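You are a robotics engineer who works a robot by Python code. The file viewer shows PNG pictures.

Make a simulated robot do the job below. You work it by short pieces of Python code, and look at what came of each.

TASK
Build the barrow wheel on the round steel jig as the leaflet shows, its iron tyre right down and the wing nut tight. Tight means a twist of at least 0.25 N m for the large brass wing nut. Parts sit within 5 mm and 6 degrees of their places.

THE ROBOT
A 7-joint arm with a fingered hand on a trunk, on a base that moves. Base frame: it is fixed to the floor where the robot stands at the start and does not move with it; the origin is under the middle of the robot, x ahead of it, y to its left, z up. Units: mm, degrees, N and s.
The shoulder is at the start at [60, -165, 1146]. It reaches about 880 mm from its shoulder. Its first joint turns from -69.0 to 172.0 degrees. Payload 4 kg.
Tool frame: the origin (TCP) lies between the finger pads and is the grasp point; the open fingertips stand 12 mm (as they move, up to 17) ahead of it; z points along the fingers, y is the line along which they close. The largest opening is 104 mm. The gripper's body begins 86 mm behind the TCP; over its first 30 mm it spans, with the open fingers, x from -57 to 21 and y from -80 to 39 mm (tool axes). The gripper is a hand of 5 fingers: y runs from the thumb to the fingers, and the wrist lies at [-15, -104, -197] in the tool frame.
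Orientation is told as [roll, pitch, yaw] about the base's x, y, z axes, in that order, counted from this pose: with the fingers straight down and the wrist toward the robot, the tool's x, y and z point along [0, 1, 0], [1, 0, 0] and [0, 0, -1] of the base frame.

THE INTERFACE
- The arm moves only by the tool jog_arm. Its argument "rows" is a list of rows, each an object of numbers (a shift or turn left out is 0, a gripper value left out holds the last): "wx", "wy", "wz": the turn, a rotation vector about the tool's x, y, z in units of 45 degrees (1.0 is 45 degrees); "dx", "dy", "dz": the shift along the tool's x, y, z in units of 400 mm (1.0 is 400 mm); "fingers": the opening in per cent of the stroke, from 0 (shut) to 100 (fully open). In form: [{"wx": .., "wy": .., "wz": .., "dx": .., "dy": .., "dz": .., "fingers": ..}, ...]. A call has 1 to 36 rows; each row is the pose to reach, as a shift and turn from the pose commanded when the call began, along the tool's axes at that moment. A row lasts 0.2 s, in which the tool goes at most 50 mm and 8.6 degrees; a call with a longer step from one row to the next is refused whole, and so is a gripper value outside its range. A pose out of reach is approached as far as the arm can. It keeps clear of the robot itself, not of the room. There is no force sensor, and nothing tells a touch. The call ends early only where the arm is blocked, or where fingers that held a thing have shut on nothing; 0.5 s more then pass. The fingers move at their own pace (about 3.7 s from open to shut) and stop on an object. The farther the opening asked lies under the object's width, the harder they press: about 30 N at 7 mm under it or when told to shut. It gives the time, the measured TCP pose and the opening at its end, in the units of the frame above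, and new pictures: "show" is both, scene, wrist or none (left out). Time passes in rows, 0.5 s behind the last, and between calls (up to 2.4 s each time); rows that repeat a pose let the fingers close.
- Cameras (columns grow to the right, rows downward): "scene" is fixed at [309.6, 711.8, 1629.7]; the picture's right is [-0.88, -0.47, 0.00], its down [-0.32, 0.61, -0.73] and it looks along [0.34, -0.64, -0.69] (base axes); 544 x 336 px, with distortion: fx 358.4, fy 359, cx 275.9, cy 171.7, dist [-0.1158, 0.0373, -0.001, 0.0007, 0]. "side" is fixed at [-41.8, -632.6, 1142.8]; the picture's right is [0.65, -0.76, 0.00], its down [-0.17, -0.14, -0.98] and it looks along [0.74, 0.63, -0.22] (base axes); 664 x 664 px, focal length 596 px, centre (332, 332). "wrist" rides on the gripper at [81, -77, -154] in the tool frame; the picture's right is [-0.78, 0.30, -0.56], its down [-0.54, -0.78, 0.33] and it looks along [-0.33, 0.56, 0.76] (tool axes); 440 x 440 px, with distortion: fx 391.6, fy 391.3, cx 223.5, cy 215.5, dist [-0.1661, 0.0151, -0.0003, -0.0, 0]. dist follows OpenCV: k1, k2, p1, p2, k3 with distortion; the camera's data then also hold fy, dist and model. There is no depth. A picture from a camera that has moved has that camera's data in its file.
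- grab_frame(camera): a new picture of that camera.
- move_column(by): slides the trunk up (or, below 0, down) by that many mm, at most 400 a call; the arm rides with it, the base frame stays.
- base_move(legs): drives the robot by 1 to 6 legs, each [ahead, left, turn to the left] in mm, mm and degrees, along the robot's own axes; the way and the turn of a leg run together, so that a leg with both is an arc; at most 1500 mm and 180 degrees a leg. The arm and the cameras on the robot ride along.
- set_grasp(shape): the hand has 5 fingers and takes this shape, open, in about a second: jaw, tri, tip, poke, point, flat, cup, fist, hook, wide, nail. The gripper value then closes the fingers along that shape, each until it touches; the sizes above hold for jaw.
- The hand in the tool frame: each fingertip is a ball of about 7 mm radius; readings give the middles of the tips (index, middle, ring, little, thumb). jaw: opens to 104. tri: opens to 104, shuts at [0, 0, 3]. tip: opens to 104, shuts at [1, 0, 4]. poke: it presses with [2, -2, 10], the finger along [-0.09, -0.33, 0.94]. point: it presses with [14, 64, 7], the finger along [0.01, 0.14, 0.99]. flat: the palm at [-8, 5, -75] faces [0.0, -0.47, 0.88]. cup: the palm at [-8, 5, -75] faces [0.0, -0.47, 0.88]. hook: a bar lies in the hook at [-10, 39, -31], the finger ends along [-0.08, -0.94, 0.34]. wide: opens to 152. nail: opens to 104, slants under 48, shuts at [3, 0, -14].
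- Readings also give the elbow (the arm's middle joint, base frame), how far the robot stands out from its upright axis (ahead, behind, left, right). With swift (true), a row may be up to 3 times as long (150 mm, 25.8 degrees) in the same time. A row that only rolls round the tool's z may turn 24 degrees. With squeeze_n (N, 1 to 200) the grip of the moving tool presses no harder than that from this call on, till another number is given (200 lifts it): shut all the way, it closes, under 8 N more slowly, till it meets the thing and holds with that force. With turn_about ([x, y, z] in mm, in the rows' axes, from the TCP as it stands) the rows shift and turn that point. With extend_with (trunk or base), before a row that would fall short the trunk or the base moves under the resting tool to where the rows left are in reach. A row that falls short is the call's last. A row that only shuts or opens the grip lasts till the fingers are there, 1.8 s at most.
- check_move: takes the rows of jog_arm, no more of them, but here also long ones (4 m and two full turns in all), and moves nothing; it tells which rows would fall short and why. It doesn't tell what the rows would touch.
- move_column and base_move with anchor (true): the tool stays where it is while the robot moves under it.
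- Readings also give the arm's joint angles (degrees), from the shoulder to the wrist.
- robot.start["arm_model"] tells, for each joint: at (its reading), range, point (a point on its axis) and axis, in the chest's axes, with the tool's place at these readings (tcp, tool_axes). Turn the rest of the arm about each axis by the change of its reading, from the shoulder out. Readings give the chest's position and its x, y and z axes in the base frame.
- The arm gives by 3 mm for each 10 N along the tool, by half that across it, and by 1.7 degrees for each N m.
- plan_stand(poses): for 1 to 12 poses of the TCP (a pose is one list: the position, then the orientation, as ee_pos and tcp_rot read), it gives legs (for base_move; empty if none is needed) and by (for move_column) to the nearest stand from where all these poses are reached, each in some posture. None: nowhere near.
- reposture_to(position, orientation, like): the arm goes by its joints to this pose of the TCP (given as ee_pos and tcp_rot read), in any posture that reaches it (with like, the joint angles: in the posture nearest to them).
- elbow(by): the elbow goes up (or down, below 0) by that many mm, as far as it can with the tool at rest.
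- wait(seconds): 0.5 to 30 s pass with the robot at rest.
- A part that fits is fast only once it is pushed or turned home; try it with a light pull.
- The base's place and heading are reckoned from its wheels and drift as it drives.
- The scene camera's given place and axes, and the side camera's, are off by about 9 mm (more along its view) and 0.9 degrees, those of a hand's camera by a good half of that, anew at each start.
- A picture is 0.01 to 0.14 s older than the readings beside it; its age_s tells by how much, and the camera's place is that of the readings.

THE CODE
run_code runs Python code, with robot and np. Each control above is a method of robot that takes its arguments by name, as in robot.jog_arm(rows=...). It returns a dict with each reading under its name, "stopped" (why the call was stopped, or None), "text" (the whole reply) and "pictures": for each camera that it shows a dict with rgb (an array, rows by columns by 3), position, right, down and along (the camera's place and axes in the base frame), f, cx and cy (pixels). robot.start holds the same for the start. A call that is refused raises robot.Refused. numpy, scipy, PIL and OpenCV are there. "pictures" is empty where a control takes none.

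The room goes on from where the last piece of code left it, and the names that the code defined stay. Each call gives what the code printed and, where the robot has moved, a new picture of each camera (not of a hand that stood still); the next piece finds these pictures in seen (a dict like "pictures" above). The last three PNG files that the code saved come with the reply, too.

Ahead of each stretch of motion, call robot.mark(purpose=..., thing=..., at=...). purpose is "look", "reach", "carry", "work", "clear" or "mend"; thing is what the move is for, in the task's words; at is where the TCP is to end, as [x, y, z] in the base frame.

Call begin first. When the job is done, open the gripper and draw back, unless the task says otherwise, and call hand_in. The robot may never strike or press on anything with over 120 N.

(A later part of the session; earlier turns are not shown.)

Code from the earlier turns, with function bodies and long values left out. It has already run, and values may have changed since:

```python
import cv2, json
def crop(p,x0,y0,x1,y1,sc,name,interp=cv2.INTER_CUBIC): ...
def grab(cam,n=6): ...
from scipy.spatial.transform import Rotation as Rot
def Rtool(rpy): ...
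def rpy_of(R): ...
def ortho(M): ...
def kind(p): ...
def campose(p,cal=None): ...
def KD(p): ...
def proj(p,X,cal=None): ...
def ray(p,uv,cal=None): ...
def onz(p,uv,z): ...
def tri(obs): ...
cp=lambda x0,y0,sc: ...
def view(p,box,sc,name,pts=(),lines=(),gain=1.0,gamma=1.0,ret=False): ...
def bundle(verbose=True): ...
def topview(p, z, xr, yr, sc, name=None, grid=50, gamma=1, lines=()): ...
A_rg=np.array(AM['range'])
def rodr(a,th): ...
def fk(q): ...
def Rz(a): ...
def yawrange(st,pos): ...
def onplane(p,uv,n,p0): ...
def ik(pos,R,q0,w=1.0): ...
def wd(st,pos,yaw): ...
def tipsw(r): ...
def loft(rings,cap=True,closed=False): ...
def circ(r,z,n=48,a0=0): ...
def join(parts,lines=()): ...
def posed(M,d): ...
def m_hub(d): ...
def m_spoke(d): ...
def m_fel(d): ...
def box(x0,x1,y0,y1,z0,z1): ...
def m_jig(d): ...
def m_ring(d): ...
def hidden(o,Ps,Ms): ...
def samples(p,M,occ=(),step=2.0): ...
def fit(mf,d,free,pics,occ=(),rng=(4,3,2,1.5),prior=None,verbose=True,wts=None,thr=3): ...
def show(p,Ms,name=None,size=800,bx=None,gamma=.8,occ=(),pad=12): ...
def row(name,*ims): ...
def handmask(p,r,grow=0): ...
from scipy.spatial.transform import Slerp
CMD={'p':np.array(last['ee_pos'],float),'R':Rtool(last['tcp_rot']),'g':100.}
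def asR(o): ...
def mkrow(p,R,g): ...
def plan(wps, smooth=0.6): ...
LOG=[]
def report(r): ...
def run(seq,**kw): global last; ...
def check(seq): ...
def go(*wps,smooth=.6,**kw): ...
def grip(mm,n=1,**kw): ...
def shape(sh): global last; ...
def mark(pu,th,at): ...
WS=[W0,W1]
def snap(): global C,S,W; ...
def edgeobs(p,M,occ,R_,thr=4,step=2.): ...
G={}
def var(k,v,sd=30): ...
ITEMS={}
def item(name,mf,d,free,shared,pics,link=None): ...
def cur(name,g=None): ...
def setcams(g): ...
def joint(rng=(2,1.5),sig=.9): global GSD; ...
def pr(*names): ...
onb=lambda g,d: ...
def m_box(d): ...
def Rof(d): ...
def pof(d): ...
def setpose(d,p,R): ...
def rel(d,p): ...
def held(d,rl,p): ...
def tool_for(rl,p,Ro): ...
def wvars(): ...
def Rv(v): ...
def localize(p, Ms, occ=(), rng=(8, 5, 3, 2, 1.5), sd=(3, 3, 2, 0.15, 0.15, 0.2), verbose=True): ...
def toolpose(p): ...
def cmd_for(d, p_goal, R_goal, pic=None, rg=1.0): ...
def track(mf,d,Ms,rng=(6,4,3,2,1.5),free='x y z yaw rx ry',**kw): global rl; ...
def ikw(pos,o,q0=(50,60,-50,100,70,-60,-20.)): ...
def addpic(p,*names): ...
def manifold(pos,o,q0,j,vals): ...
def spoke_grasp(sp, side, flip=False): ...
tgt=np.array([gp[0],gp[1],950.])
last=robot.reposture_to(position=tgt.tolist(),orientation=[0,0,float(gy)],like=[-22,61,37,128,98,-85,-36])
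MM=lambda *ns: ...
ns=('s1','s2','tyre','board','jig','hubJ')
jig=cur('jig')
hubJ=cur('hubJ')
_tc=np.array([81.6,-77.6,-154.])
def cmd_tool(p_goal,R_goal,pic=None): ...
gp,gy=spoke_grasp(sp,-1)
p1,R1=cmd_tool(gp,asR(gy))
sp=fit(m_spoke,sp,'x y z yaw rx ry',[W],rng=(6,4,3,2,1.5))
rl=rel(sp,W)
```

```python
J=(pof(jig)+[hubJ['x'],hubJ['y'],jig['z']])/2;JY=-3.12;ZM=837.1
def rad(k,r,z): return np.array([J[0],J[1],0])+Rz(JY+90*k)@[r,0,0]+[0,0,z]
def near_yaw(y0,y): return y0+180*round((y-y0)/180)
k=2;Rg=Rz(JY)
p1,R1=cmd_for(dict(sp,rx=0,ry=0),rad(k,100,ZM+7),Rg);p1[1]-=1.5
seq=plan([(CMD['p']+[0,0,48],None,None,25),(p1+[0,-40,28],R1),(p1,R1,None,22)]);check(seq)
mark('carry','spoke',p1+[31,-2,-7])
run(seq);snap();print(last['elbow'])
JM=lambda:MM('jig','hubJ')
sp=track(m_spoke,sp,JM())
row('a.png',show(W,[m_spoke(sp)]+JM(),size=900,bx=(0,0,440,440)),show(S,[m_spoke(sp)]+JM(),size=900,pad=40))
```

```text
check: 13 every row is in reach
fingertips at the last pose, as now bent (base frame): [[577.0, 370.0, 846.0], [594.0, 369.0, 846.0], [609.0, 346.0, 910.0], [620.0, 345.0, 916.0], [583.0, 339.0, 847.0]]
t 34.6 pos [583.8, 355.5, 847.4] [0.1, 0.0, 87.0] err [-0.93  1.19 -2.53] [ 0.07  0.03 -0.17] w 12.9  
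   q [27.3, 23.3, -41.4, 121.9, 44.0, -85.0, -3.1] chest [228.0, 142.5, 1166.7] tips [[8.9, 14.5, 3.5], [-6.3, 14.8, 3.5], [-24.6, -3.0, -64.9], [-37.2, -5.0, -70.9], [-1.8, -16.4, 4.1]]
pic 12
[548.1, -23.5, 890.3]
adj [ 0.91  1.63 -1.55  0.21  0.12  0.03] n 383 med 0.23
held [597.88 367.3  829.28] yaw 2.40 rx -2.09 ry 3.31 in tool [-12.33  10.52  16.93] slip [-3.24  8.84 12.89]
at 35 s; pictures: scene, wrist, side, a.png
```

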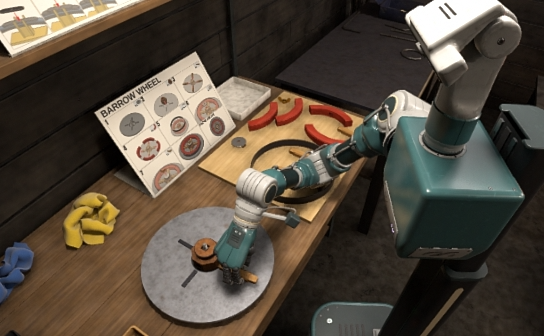

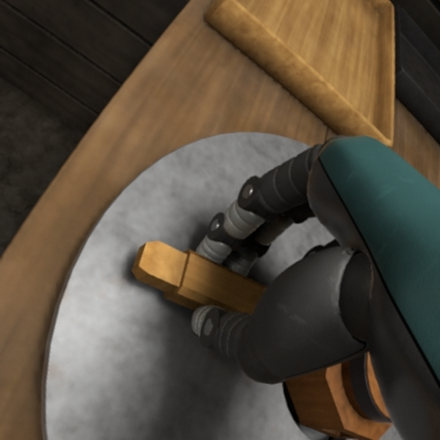

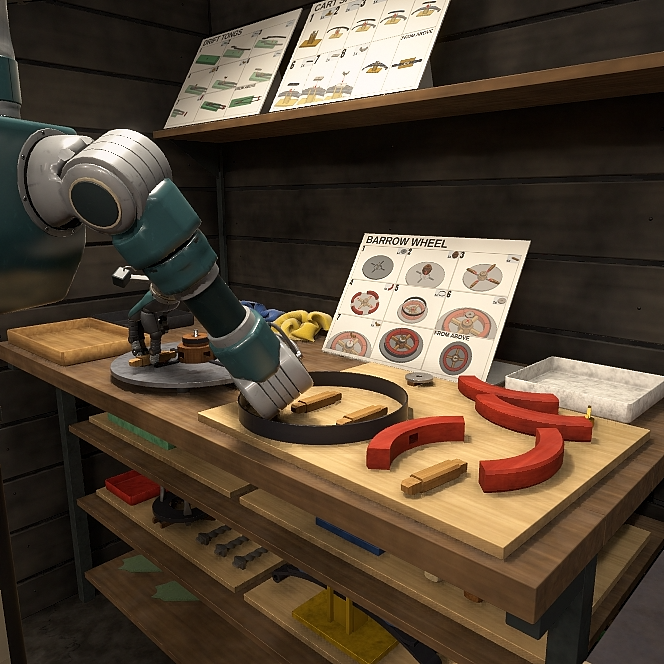

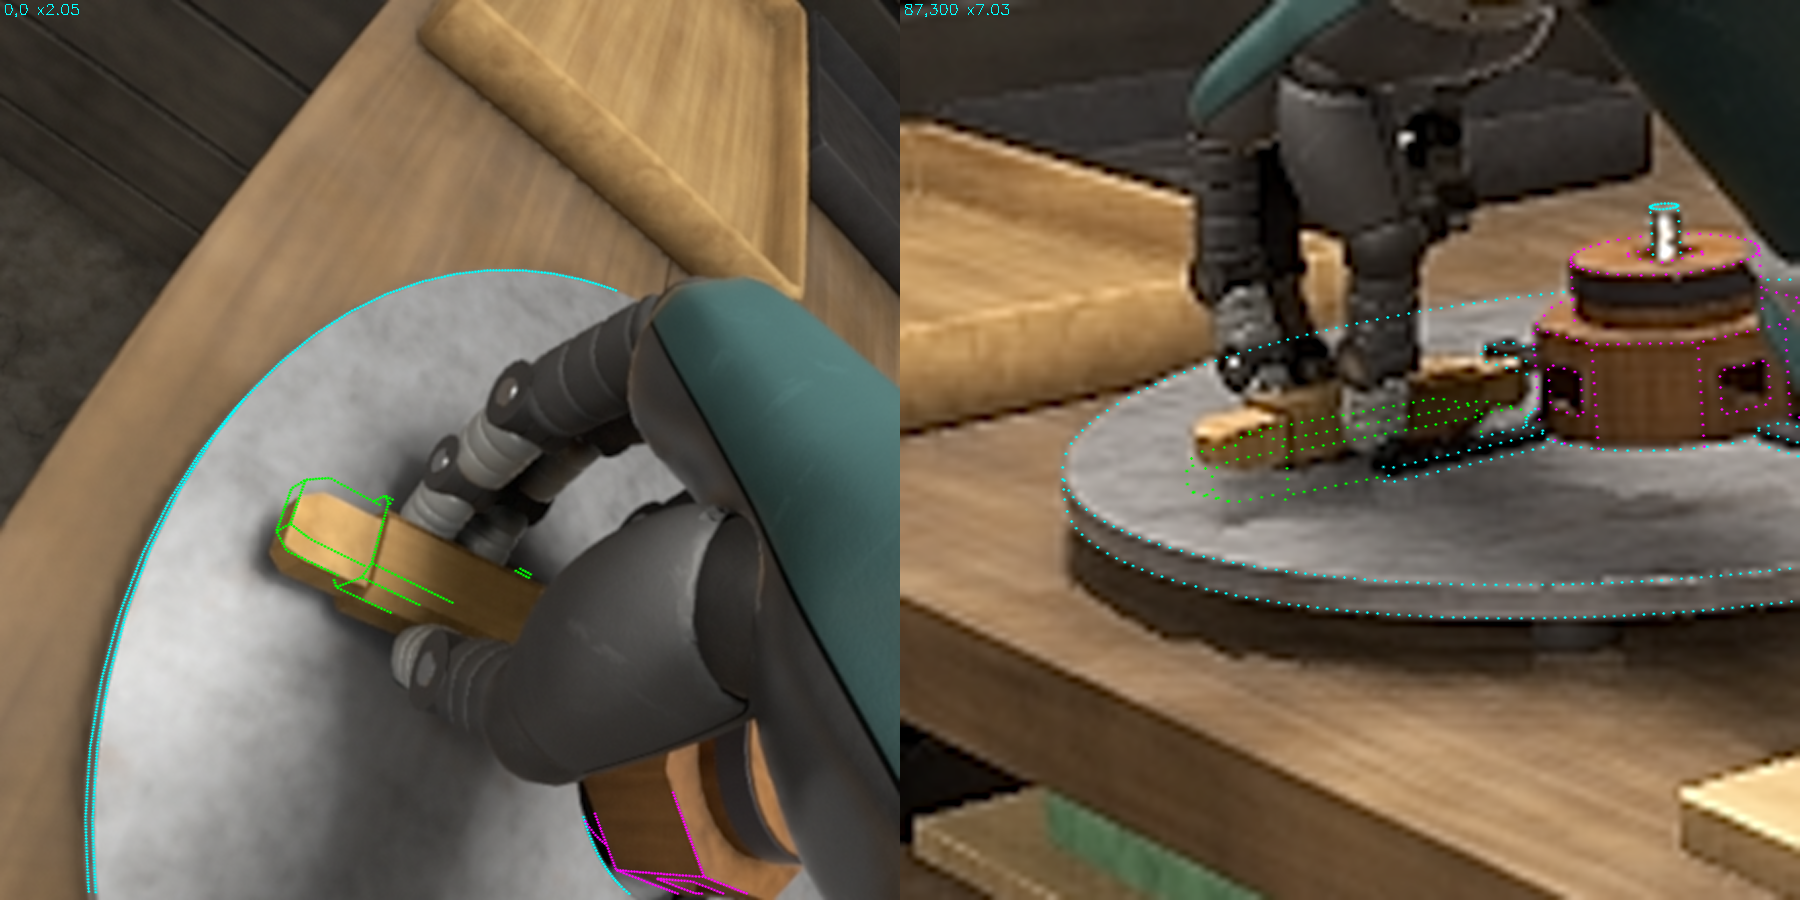

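```python
view(S,(225,320,425,450),5,'b.png',gamma=.7)
mark('mend','elbow clear of the iron tyre',CMD['p'])
last=robot.elbow(by=150);report(last);print(last['elbow']);snap()
fit(m_ring,cur('tyre'),'x y',[S,C],rng=(8,6,4,2,1.5))
def multifit(mf,d,free,pics,starts,occ=(),rng=(6,4,3,2,1.5),prior=None):
    best=None
    for st in starts:
        e=fit(mf,{**d,**{k:d[k]+v for k,v in st.items()}},free,pics,occ,rng,prior,verbose=False);sc=0;n=0
        for p in pics:
            o=edgeobs(p,mf(e),occ,1.5);V=mf(e)['V']
            if o is None: continue
            _,a,b,t,q,nr,w=o;r=((proj(p,V[a]*(1-t)+V[b]*t)-q)*nr).sum(1);sc+=(w*np.exp(-(r/.5)**2)).sum()
        if best is None or sc>best[0]: best=(sc,e)
    print('score',round(best[0],1),{k:round(float(best[1][k]),2) for k in free.split()});return best[1]
W['adj']=WS[-2]['adj'].copy();localize(W,JM())
rl=(np.array([-9,0,4.]),np.diag([-1,1,-1.]))
sp=multifit(m_spoke,held(sp,rl,W),'x y z yaw rx ry',[W,S,C],[dict(rx=a,yaw=b) for a in(-25,-15,0,15) for b in(0,4)],JM(),prior=dict(x=1,y=1,z=1));rl=rel(sp,W);print(rl)
row('a.png',*[show(p,[m_spoke(sp)]+JM(),size=640,pad=20) for p in(W,S,C)])
```

```text
t 36.2 pos [583.4, 355.8, 847.7] [0.1, -0.1, 86.9] err [-1.33  1.49 -2.23] [ 0.17  0.02 -0.27] w 13.8  
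   q [60.0, 39.6, -79.5, 122.0, 53.6, -59.0, 20.4] chest [228.4, 142.4, 1167.1] tips [[8.5, 14.2, 4.1], [-10.6, 14.3, 4.4], [-24.6, -3.0, -64.9], [-37.2, -5.0, -70.9], [-0.3, -15.5, 2.6]]
[652.2, -65.8, 1032.8]
pic 13
{'x': 640.52, 'y': -45.26} n 1185 med 0.25
adj [ 0.84  1.65 -1.54  0.22  0.1   0.03] n 376 med 0.2
score 113.0 {'x': 594.58, 'y': 357.28, 'z': 842.76, 'yaw': -5.41, 'rx': -1.1, 'ry': -0.85}
(array([-9.93,  0.04,  3.74]), array([[-1.  , -0.04,  0.02],
       [-0.04,  1.  ,  0.02],
       [-0.02,  0.02, -1.  ]]))
at 36 s; pictures: scene, wrist, side, b.png, a.png
```

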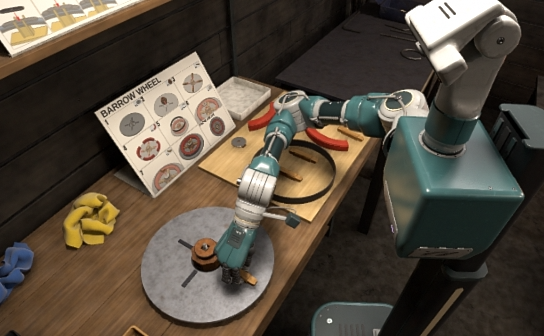

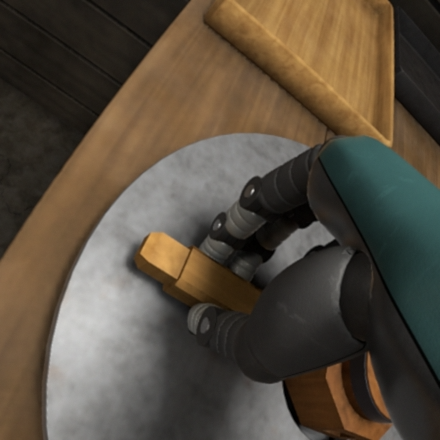

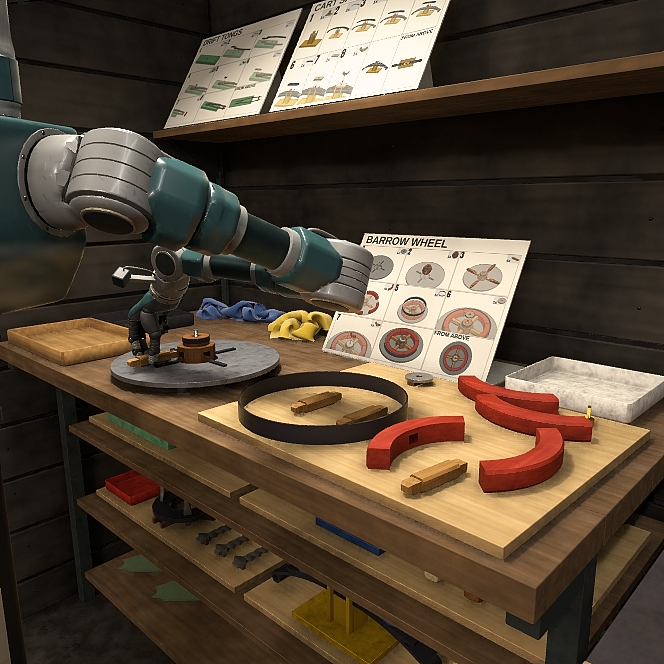

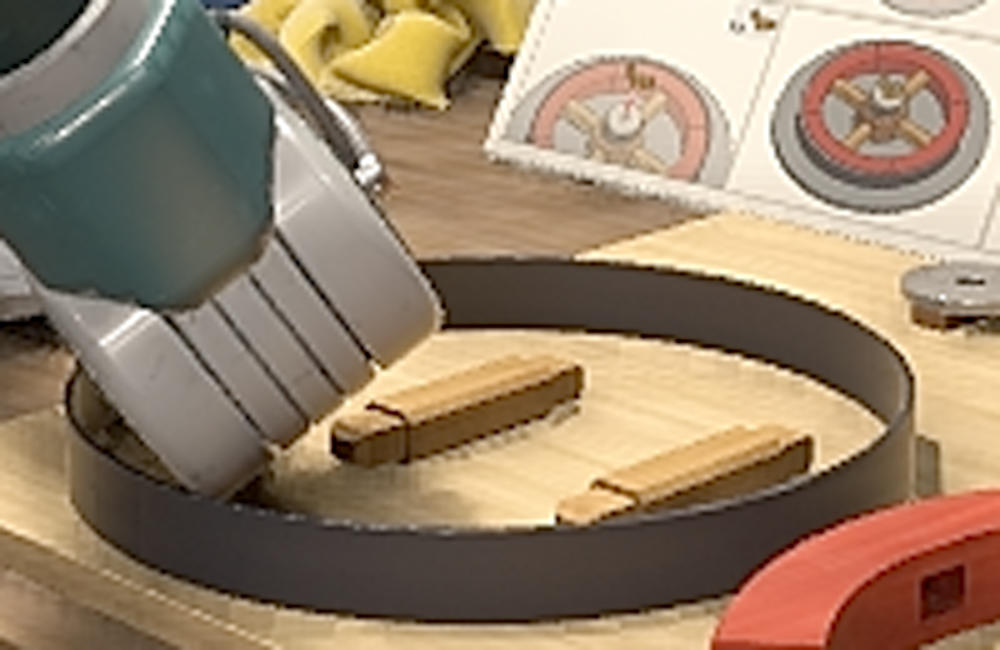

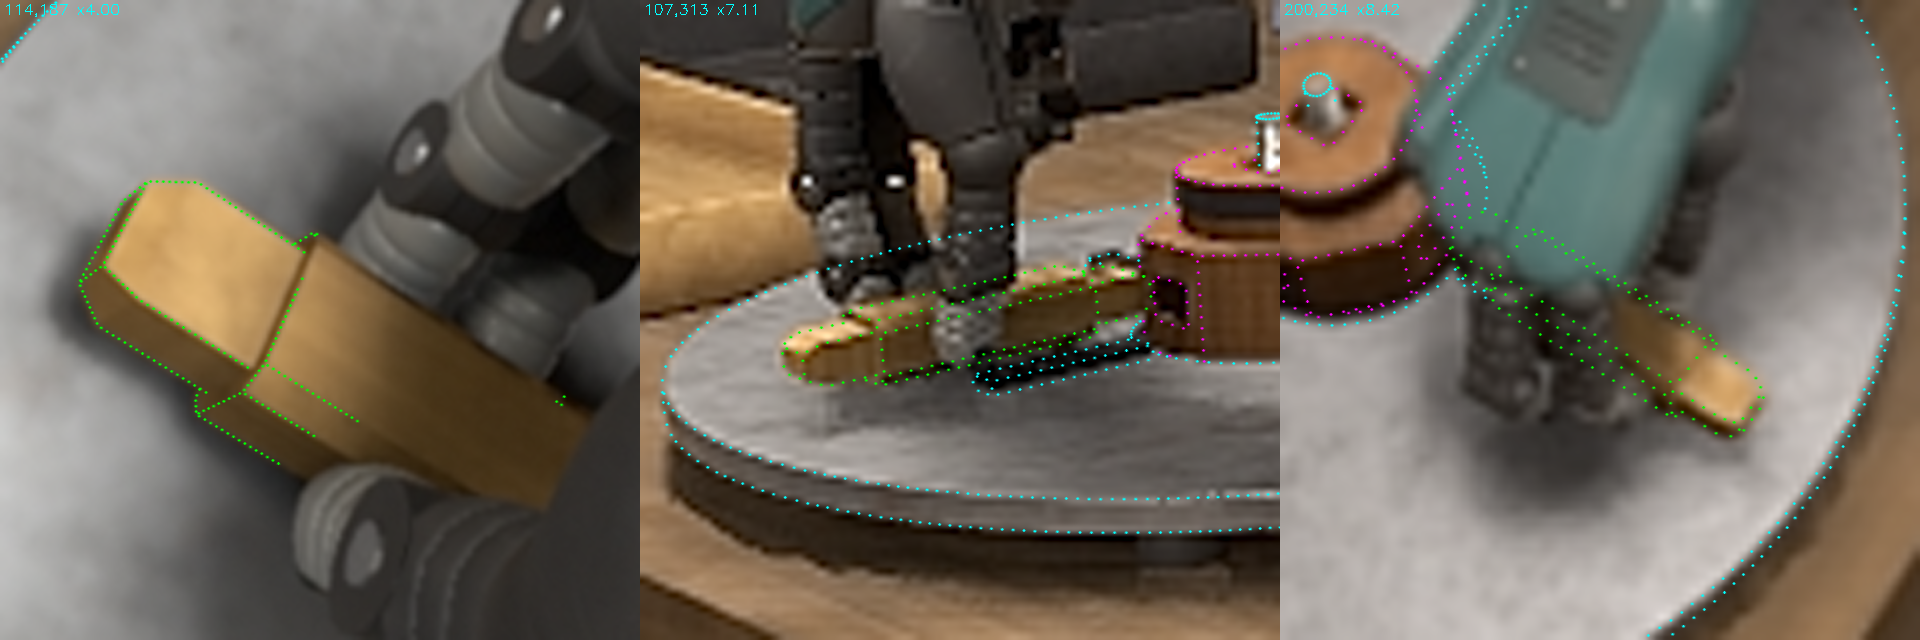

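```python
ims=[]
for i in range(3):
    last=robot.wait(seconds=0.5);p=handmask(grab('wrist',2),last);p['adj']=W['adj'];print(last['time'],last['gripper_width'],[last['fingertips'][j] for j in(0,1,4)])
    e=multifit(m_spoke,sp,'x y z yaw rx ry',[p],[dict(rx=a,yaw=b) for a in(-12,0,12) for b in(0,4)],prior=dict(x=1,y=1,z=.3))
    ims.append(show(p,[m_spoke(e)],size=500,bx=(120,200,280,360)))
row('a.png',*ims)
# try to predict the controller's elbow
def simq(q,poses,wt=np.ones(7),chest=None):
    Rb=ortho(np.array(last['chest axes']).T);c=np.array(chest if chest is not None else last['chest position']);q=np.array(q,float);out=[]
    for pos,R in poses:
        pl=Rb.T@(pos-c);Rl=Rb.T@R
        for k in range(12):
            p,Rc,pts,axs=fk(q);e=np.concatenate([(pl-p)/300,Rot.from_matrix(Rl@Rc.T).as_rotvec()])
            if np.linalg.norm(e)<1e-4: break
            Jm=np.vstack([np.cross(axs,p-pts).T/300,axs.T]);dq=wt*(Jm.T@np.linalg.solve((Jm*wt)@Jm.T+1e-4*np.eye(6),e));dq*=min(1,.06/np.abs(dq).max())
            q=np.clip(q+np.degrees(dq),A_rg[:,0],A_rg[:,1])
        out.append((q.copy(),Rb@pts[3]+c))
    return out
for i in range(len(LOG)-1):
    a,b=LOG[i][2],LOG[i+1][2]
    if abs(a['chest position'][2]-b['chest position'][2])>5 or np.linalg.norm(np.array(a['ee_pos'])-b['ee_pos'])<20: continue
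    sl=Slerp([0,1],Rot.from_matrix([Rtool(a['tcp_rot']),Rtool(b['tcp_rot'])]))
    o=simq(a['joint angles'],[(np.array(a['ee_pos'])*(1-t)+t*np.array(b['ee_pos']),sl(t).as_matrix()) for t in np.linspace(0,1,20)],chest=a['chest position'])
    print(a['joint angles'],'->',b['joint angles'],b['elbow'],'\n    sim',o[-1][0].round(1),o[-1][1].round())
```

```text
36.7 13.8 [[8.2, 14.1, 3.9], [-10.6, 14.3, 4.4], [-0.3, -15.5, 2.6]]
score 99.3 {'x': 594.99, 'y': 357.39, 'z': 842.79, 'yaw': -4.66, 'rx': -1.17, 'ry': -1.03}
37.2 13.8 [[8.2, 14.1, 3.9], [-10.6, 14.3, 4.4], [-0.3, -15.5, 2.6]]
score 98.6 {'x': 594.84, 'y': 357.5, 'z': 842.79, 'yaw': -4.64, 'rx': -1.2, 'ry': -0.97}
37.8 13.8 [[8.2, 14.1, 3.9], [-10.6, 14.3, 4.4], [-0.3, -15.5, 2.6]]
score 99.1 {'x': 594.82, 'y': 357.51, 'z': 842.79, 'yaw': -4.63, 'rx': -1.17, 'ry': -0.97}
[-32.3, 113.1, 11.5, 103.6, 87.9, -28.9, 26.1] -> [-32.0, 104.5, 6.9, 113.4, 69.1, -27.2, 33.4] [542.5, -249.5, 1211.4] 
    sim [-31.8 105.2   5.7 112.6  70.4 -25.8  32.7] [ 548. -251. 1213.]
[-32.0, 104.5, 6.8, 113.4, 69.1, -27.2, 33.4] -> [-65.4, 146.8, 61.1, 119.0, 61.9, -55.4, 81.2] [668.1, -20.3, 1257.9] 
    sim [-62.2 147.   57.1 118.7  62.4 -52.   83. ] [ 664.  -25. 1274.]
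[-58.4, 145.4, 64.2, 119.0, 71.9, -57.7, 74.6] -> [-63.3, 146.8, 60.6, 119.6, 62.9, -55.5, 81.1] [662.1, -23.3, 1165.5] 
    sim [-64.  145.6  61.1 120.1  62.3 -55.9  80.7] [ 667.  -27. 1159.]
[-26.0, 53.7, 28.9, 127.4, 87.7, -80.0, -43.0] -> [-27.2, 50.8, 24.0, 124.6, 83.4, -76.3, -47.5] [392.4, -258.6, 969.9] 
    sim [-27.3  50.7  24.4 123.8  83.9 -76.4 -48.6] [ 390. -258.  972.]
[-27.2, 50.8, 24.0, 124.7, 83.3, -76.2, -47.5] -> [27.3, 23.3, -41.4, 121.9, 44.0, -85.0, -3.1] [548.1, -23.5, 890.3] 
    sim [ 23.9  19.7 -36.7 121.7  42.1 -88.1  -7.4] [525. -13. 875.]
at 38 s; pictures: scene, wrist, side, a.png
```

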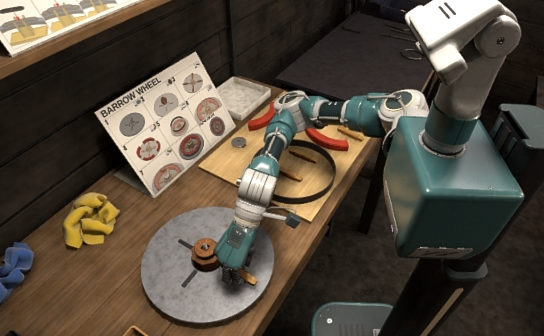

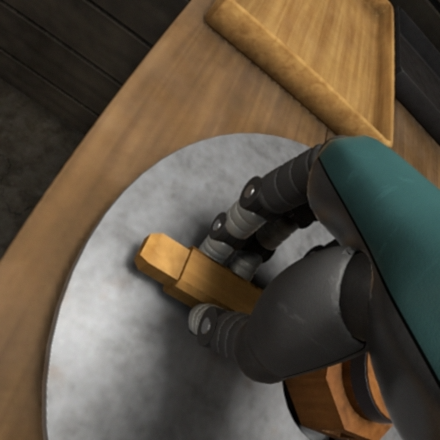

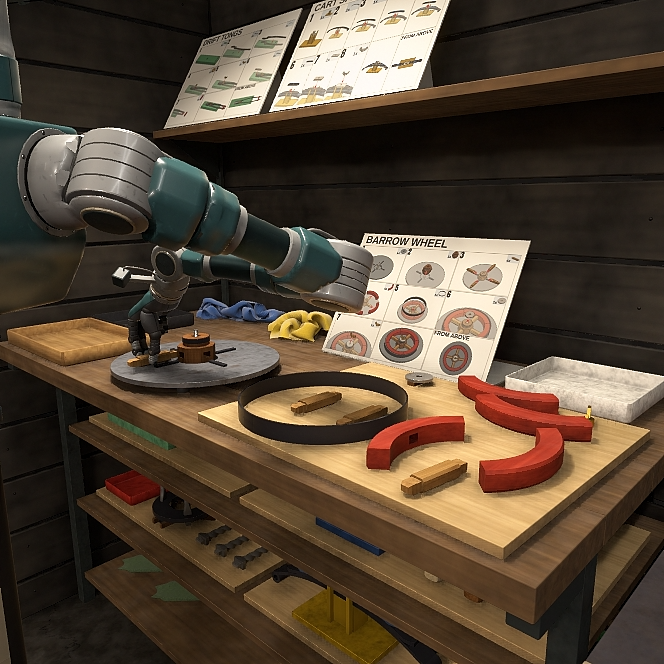

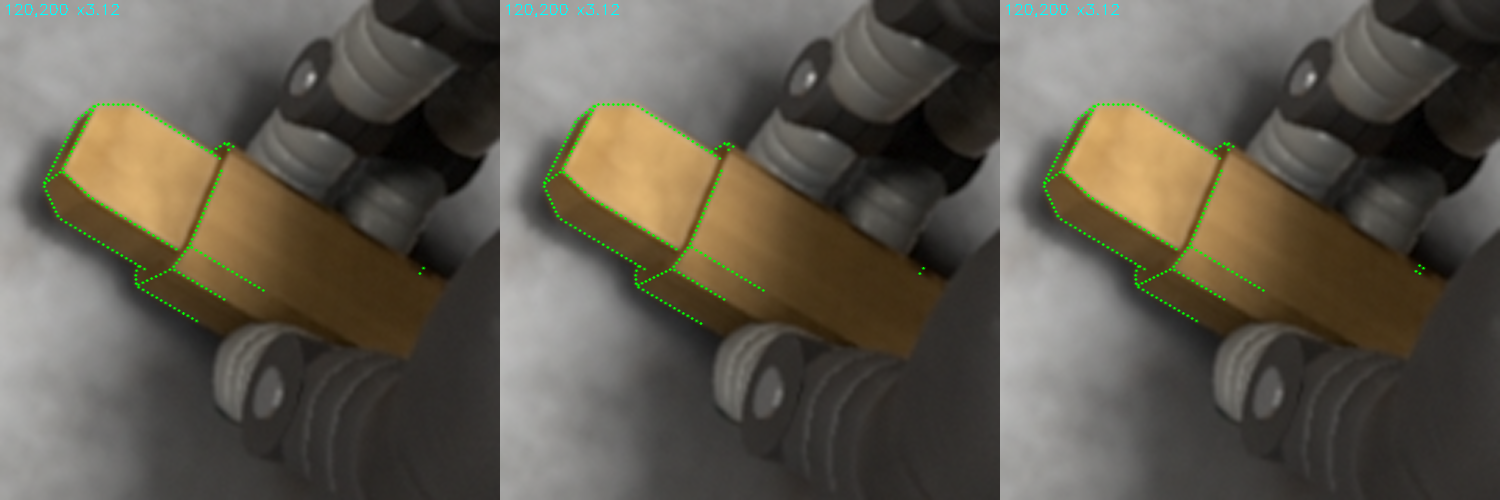

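```python
def m_hand(p):
    t,R=toolpose(p);tp=np.array(p['r']['fingertips']);parts=[]
    for i in(0,1):
        x,y,z=tp[i];parts.append(loft([circ(r,0,8)+c for r,c in[(12,[x+5,25,-90]),(13,[x+5,y*.4+30,-45]),(10,[x,y+1,z]),(7,[x,y,z+8])]]))
    x,y,z=tp[4];parts.append(loft([circ(r,0,8)+c for r,c in[(22,[0,-45,-90]),(15,[x,y*.6-18,-45]),(11,[x,y-1,z]),(7,[x,y,z+8])]]))
    parts+=[box(-57,24,-60,39,-129,-55),box(-50,35,-130,-10,-230,-129)]
    M=join(parts);return dict(M,V=M['V']@R.T+t)
def elbows(seq,q=None,verbose=True):
    o=simq(q if q is not None else last['joint angles'],[(p,R) for p,R,g in seq]);Q=np.array([a for a,b in o]);E=np.array([b for a,b in o])
    i=E[:,2].argmin();mg=np.minimum(Q-A_rg[:,0],A_rg[:,1]-Q).min(0)
    if verbose: print('elbow min',E[i].round(),'end',E[-1].round(),'q',Q[-1].round(),'margin',mg.round())
    return E[:,2].min(),Q[-1],mg
def safe(seq,zmin=950):
    z,q,mg=elbows(seq);idx=np.unique(np.round(np.linspace(0,len(seq)-1,min(36,len(seq)))).astype(int))
    t=robot.check_move(rows=[mkrow(*seq[i]) for i in idx])['text'].split('\n')[0]
    assert z>zmin and 'every row' in t,(z,t)
    return seq
def trk(mf,d,Ms,starts=({},),free='x y z yaw rx ry',pics=None,pr_=1.5,name='a.png',pad=20):
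    global rl
    W['adj']=np.array([p for p in WS[:-1] if 'adj' in p][-1]['adj'])
    localize(W,Ms,[mf(held(d,rl,W))]);Hm=m_hand(W)
    for p in(S,C):
        m=np.zeros(p['rgb'].shape[:2],np.uint8)
        for f in proj(p,Hm['V'])[Hm['F']]: cv2.fillConvexPoly(m,np.round(f-.5).astype(np.int32),1)
        p['mask']=m>0
        # keep what lies in front of the hand
        M=mf(held(d,rl,W));pm=p.pop('mask');a,b,t=samples(p,M,[Hm],.7);u=proj(p,M['V'][a]*(1-t)+M['V'][b]*t);m=pm.astype(np.uint8)
        for q in u: cv2.circle(m,(int(q[0]),int(q[1])),1,0,-1)
        p['mask']=m>0
    d=multifit(mf,held(d,rl,W),free,pics or[W,S,C],starts,Ms,prior=dict(x=pr_,y=pr_,z=pr_));r2=rel(d,W)
    print('in tool',r2[0],'slip',r2[0]-rl[0],'turn',np.degrees(Rot.from_matrix(r2[1]@rl[1].T).as_rotvec()));rl=r2
    row(name,*[show(p,[mf(d)]+Ms,size=600,pad=pad) for p in(W,S,C)]);return d
SST=[dict(rx=a,yaw=b) for a in(-12,0,12) for b in(-4,0,4)]
def spstate(sp,k):
    Rk=Rz(JY+90*k);c=Rk.T@(pof(sp)-[J[0],J[1],ZM]);ax=Rk.T@Rof(sp)[:,0];ax*=np.sign(ax[0]);print('centre r,t,z',c,'inner tip',c-52.3*ax,'outer tip',c+52.3*ax);return c
snap();sp=trk(m_spoke,sp,JM(),SST);spstate(sp,k)
p1,R1=cmd_for(sp,rad(k,91,ZM+.6),Rg)
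mark('carry','spoke',p1+[22,0,0])
run(safe(plan([(p1,R1,None,5)])));snap();sp=trk(m_spoke,sp,JM(),SST);spstate(sp,k);
```

```text
pic 14
adj [ 0.79  1.62 -1.61  0.22  0.1   0.04] n 376 med 0.23
score 111.2 {'x': 594.79, 'y': 357.57, 'z': 842.66, 'yaw': -4.59, 'rx': -1.07, 'ry': -0.95}
in tool [-10.18   0.22   3.63] slip [-0.25  0.19 -0.11] turn [-0.04 -0.1  -0.77]
centre r,t,z [99.01 -1.96  5.56] inner tip [46.74 -0.62  6.5 ] outer tip [151.29  -3.3    4.61]
elbow min [ 651.  -67. 1035.] end [ 650.  -75. 1036.] q [ 60.  42. -79. 120.  58. -55.  15.] margin [110.  64.  68.  22. 106.  57. 153.]
t 38.9 pos [591.4, 352.3, 844.7] [0.9, -0.7, 88.6] err [-1.29  0.72 -0.45] [-0.26 -0.17 -0.04] w 13.7  
   q [60.6, 41.1, -80.4, 120.3, 56.9, -55.3, 16.1] chest [229.4, 142.5, 1166.5] tips [[8.2, 14.1, 3.9], [-10.6, 14.3, 4.4], [-24.6, -3.0, -64.9], [-37.2, -5.0, -70.9], [-1.2, -16.0, 2.3]]
pic 15
adj [ 1.18  0.95 -2.08  0.18  0.11  0.03] n 327 med 0.13
score 120.7 {'x': 603.27, 'y': 355.23, 'z': 838.24, 'yaw': -2.33, 'rx': -0.36, 'ry': 0.11}
in tool [-10.3    0.42   3.83] slip [-0.12  0.2   0.2 ] turn [ 0.25  0.45 -0.64]
centre r,t,z [90.42 -0.09  1.14] inner tip [38.12 -0.81  1.05] outer tip [142.71   0.64   1.24]
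at 39 s; pictures: scene, wrist, side, a.png
```

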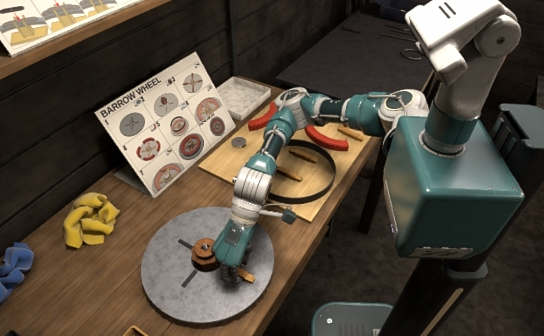

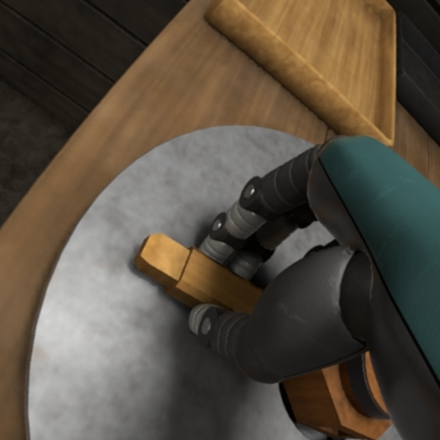

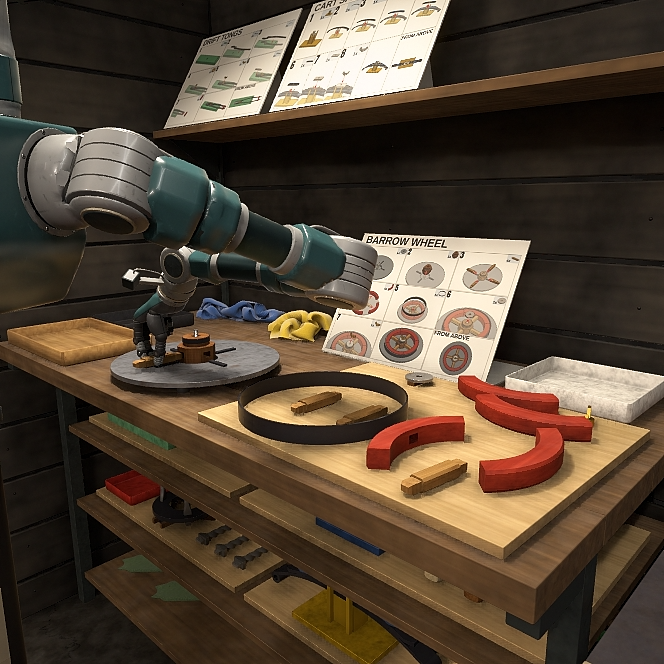

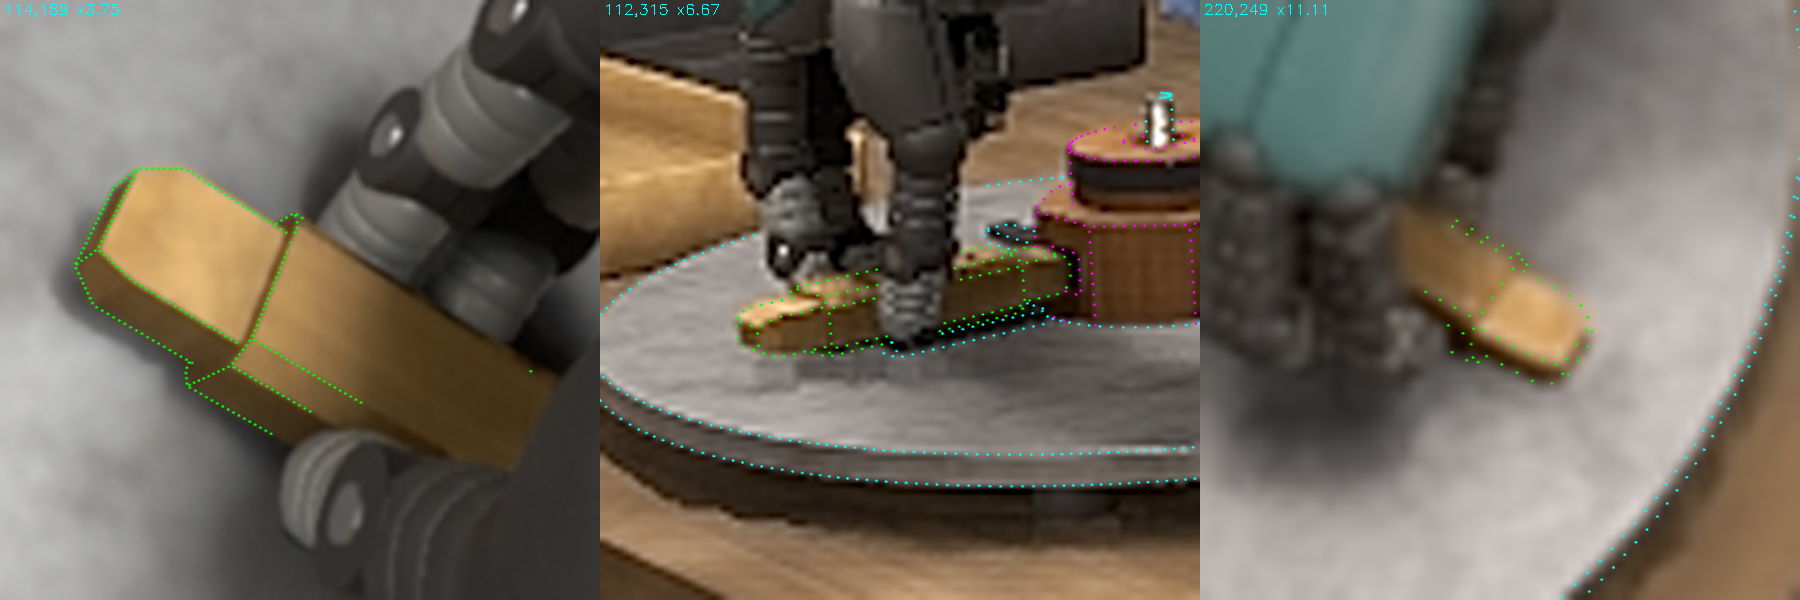

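```python
p1,R1=cmd_for(sp,rad(k,88,ZM+.2),Rg,rg=.7);er=Rz(JY+90*k)[:,0]
mark('work','spoke',p1-er*19)
run(safe(plan([(p1,R1,None,4),(p1-er*24,R1,None,4)])));snap();sp=trk(m_spoke,sp,JM(),[dict(x=er[0]*a,y=er[1]*a) for a in(0,2,4,7)],pr_=3);spstate(sp,k);
```

```text
elbow min [ 652.  -75. 1039.] end [ 653.  -79. 1044.] q [ 61.  43. -80. 117.  61. -53.  11.] margin [109.  65.  67.  24. 103.  61. 157.]
t 40.9 pos [614.6, 351.2, 843.2] [1.3, -1.3, 88.4] err [-4.45  1.06 -0.99] [0.1  0.3  0.32] w 13.6  
   q [61.1, 42.3, -79.7, 116.9, 61.0, -53.0, 11.5] chest [228.6, 142.3, 1166.4] tips [[8.2, 14.1, 3.9], [-8.8, 13.5, 4.1], [-24.6, -3.0, -64.9], [-37.2, -5.0, -70.9], [0.4, -16.8, 2.1]]
pic 16
adj [ 0.29  1.51 -1.73  0.13  0.05 -0.03] n 340 med 0.12
score 116.1 {'x': 625.04, 'y': 353.75, 'z': 838.04, 'yaw': -3.44, 'rx': 0.38, 'ry': -0.46}
in tool [-9.35  0.16  3.68] slip [ 0.95 -0.26 -0.15] turn [-0.26 -0.93  0.67]
centre r,t,z [68.6   0.2   0.94] inner tip [16.31  0.49  1.34] outer tip [120.9   -0.09   0.54]
at 41 s; pictures: scene, wrist, side, a.png
```

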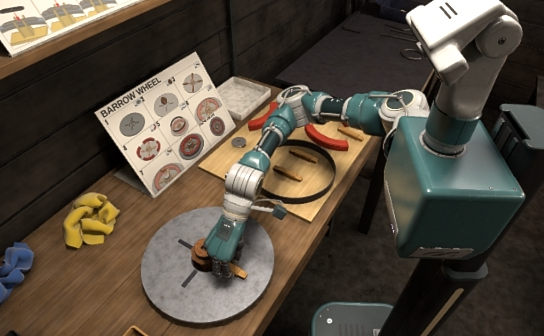

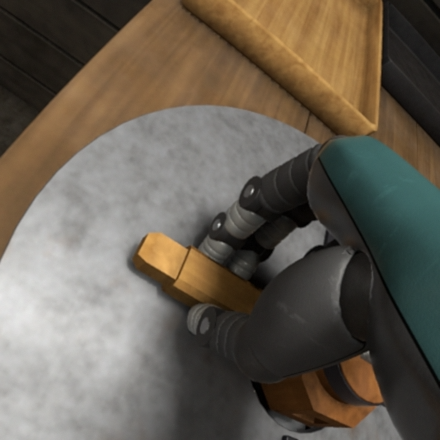

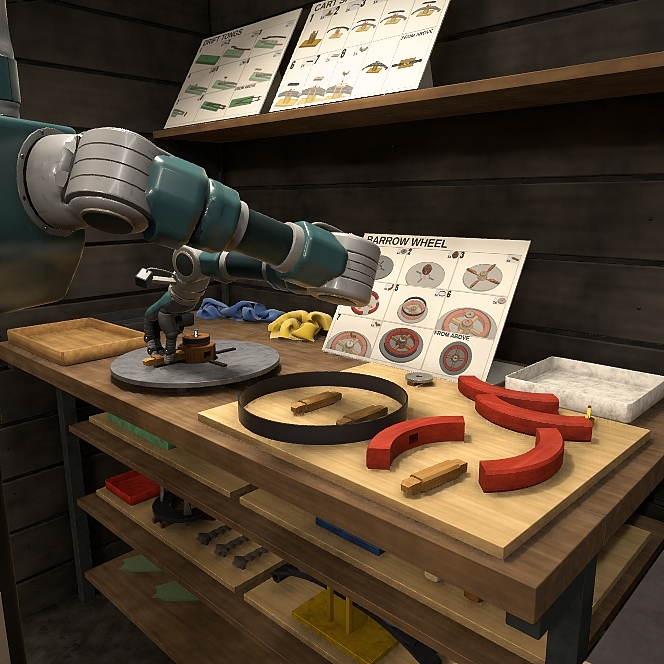

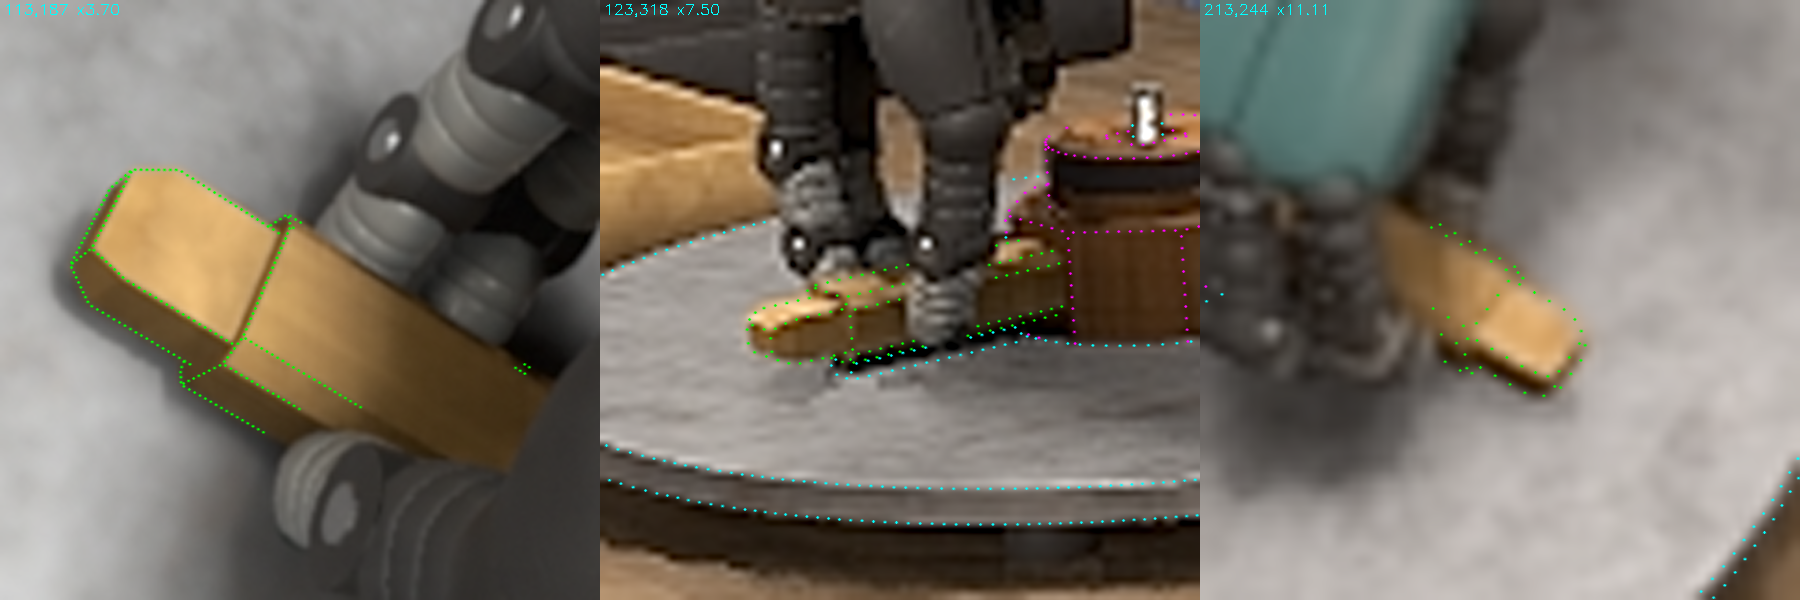

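```python
go((CMD['p']+er*6.6,None,None,4));snap();sp=trk(m_spoke,sp,JM(),[dict(x=er[0]*a,y=er[1]*a) for a in(0,-2)],pr_=3);spstate(sp,k);
```

```text
t 42.4 pos [612.8, 350.5, 845.3] [1.3, -1.3, 88.1] err [0.34 0.   1.11] [0.1  0.3  0.02] w 13.6  
   q [60.9, 42.2, -79.6, 117.7, 60.0, -53.5, 12.6] chest [230.6, 141.3, 1166.5] tips [[8.2, 14.1, 3.9], [-8.8, 13.5, 4.1], [-24.6, -3.0, -64.9], [-37.2, -5.0, -70.9], [-1.6, -16.3, 2.8]]
pic 17
adj [ 1.48  1.28 -1.88  0.19  0.04 -0.04] n 345 med 0.13
score 115.4 {'x': 623.59, 'y': 353.43, 'z': 838.26, 'yaw': -2.48, 'rx': 0.47, 'ry': 0.24}
in tool [-10.18   0.32   3.89] slip [-0.83  0.16  0.21] turn [-0.1   0.85 -1.09]
centre r,t,z [70.03  0.6   1.16] inner tip [17.73  0.01  0.92] outer tip [122.32   1.18   1.4 ]
at 42 s; pictures: scene, wrist, side, a.png
```

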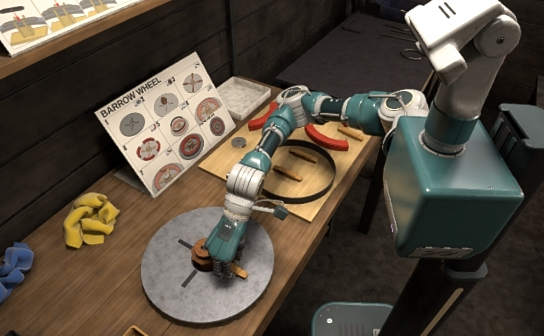

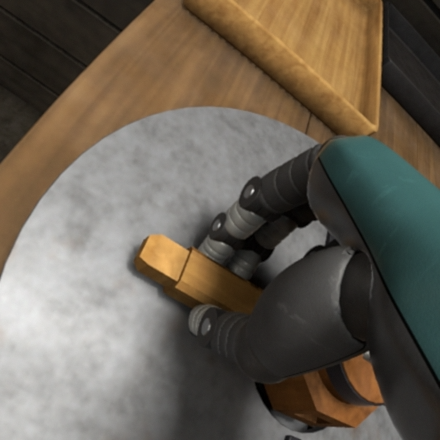

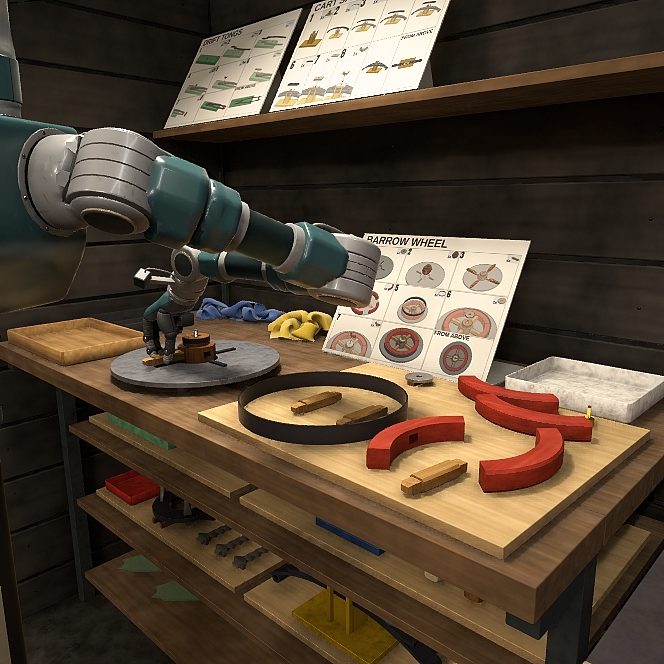

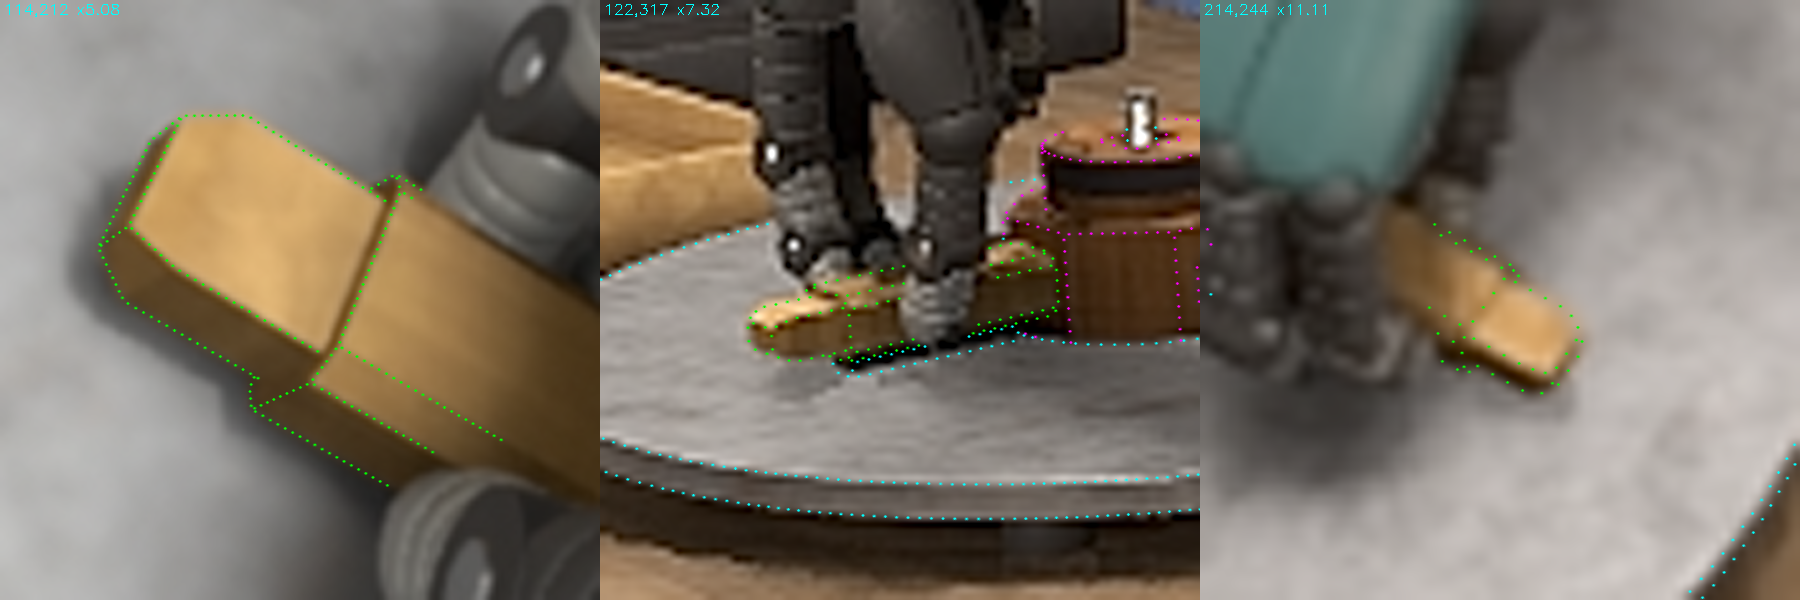

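```python
for n in(15,16,17):
    p=WS[n];a=p['adj'].copy();localize(p,MM('jig'),MM('hubJ')+[m_spoke(sp)],rng=(3,2,1.5))
    fit(m_hub,cur('hubJ'),'x y',[p],occ=MM('jig'),rng=(3,2,1.5))
    if n>15: fit(m_spoke,sp,'x y yaw',[p],rng=(4,3,2,1.5))
    p['adj']=a
    fit(m_hub,cur('hubJ'),'x z',[p['S']],occ=MM('jig')+[m_spoke(sp)],rng=(2,1.5))
row('a.png',*[view(WS[n]['S'],(150,320,225,375),10,None,gamma=.6,ret=True) for n in(16,17)])
```

```text
adj [ 1.12  1.03 -2.01  0.15  0.09  0.04] n 231 med 0.13
{'x': 693.64, 'y': 350.44} n 150 med 0.13
{'x': 693.17, 'z': 803.28} n 173 med 0.17
adj [ 0.37  1.58 -0.58 -0.06  0.03  0.01] n 231 med 0.12
{'x': 695.03, 'y': 350.26} n 185 med 0.13
{'x': 625.13, 'y': 353.73, 'yaw': -3.05} n 222 med 0.14
{'x': 693.95, 'z': 803.29} n 165 med 0.14
adj [ 1.48  1.45 -0.72 -0.01 -0.   -0.  ] n 236 med 0.12
{'x': 695.21, 'y': 350.33} n 182 med 0.13
{'x': 623.94, 'y': 353.56, 'yaw': -2.44} n 224 med 0.14
{'x': 694.05, 'z': 803.26} n 163 med 0.15
at 42 s; pictures: a.png
```

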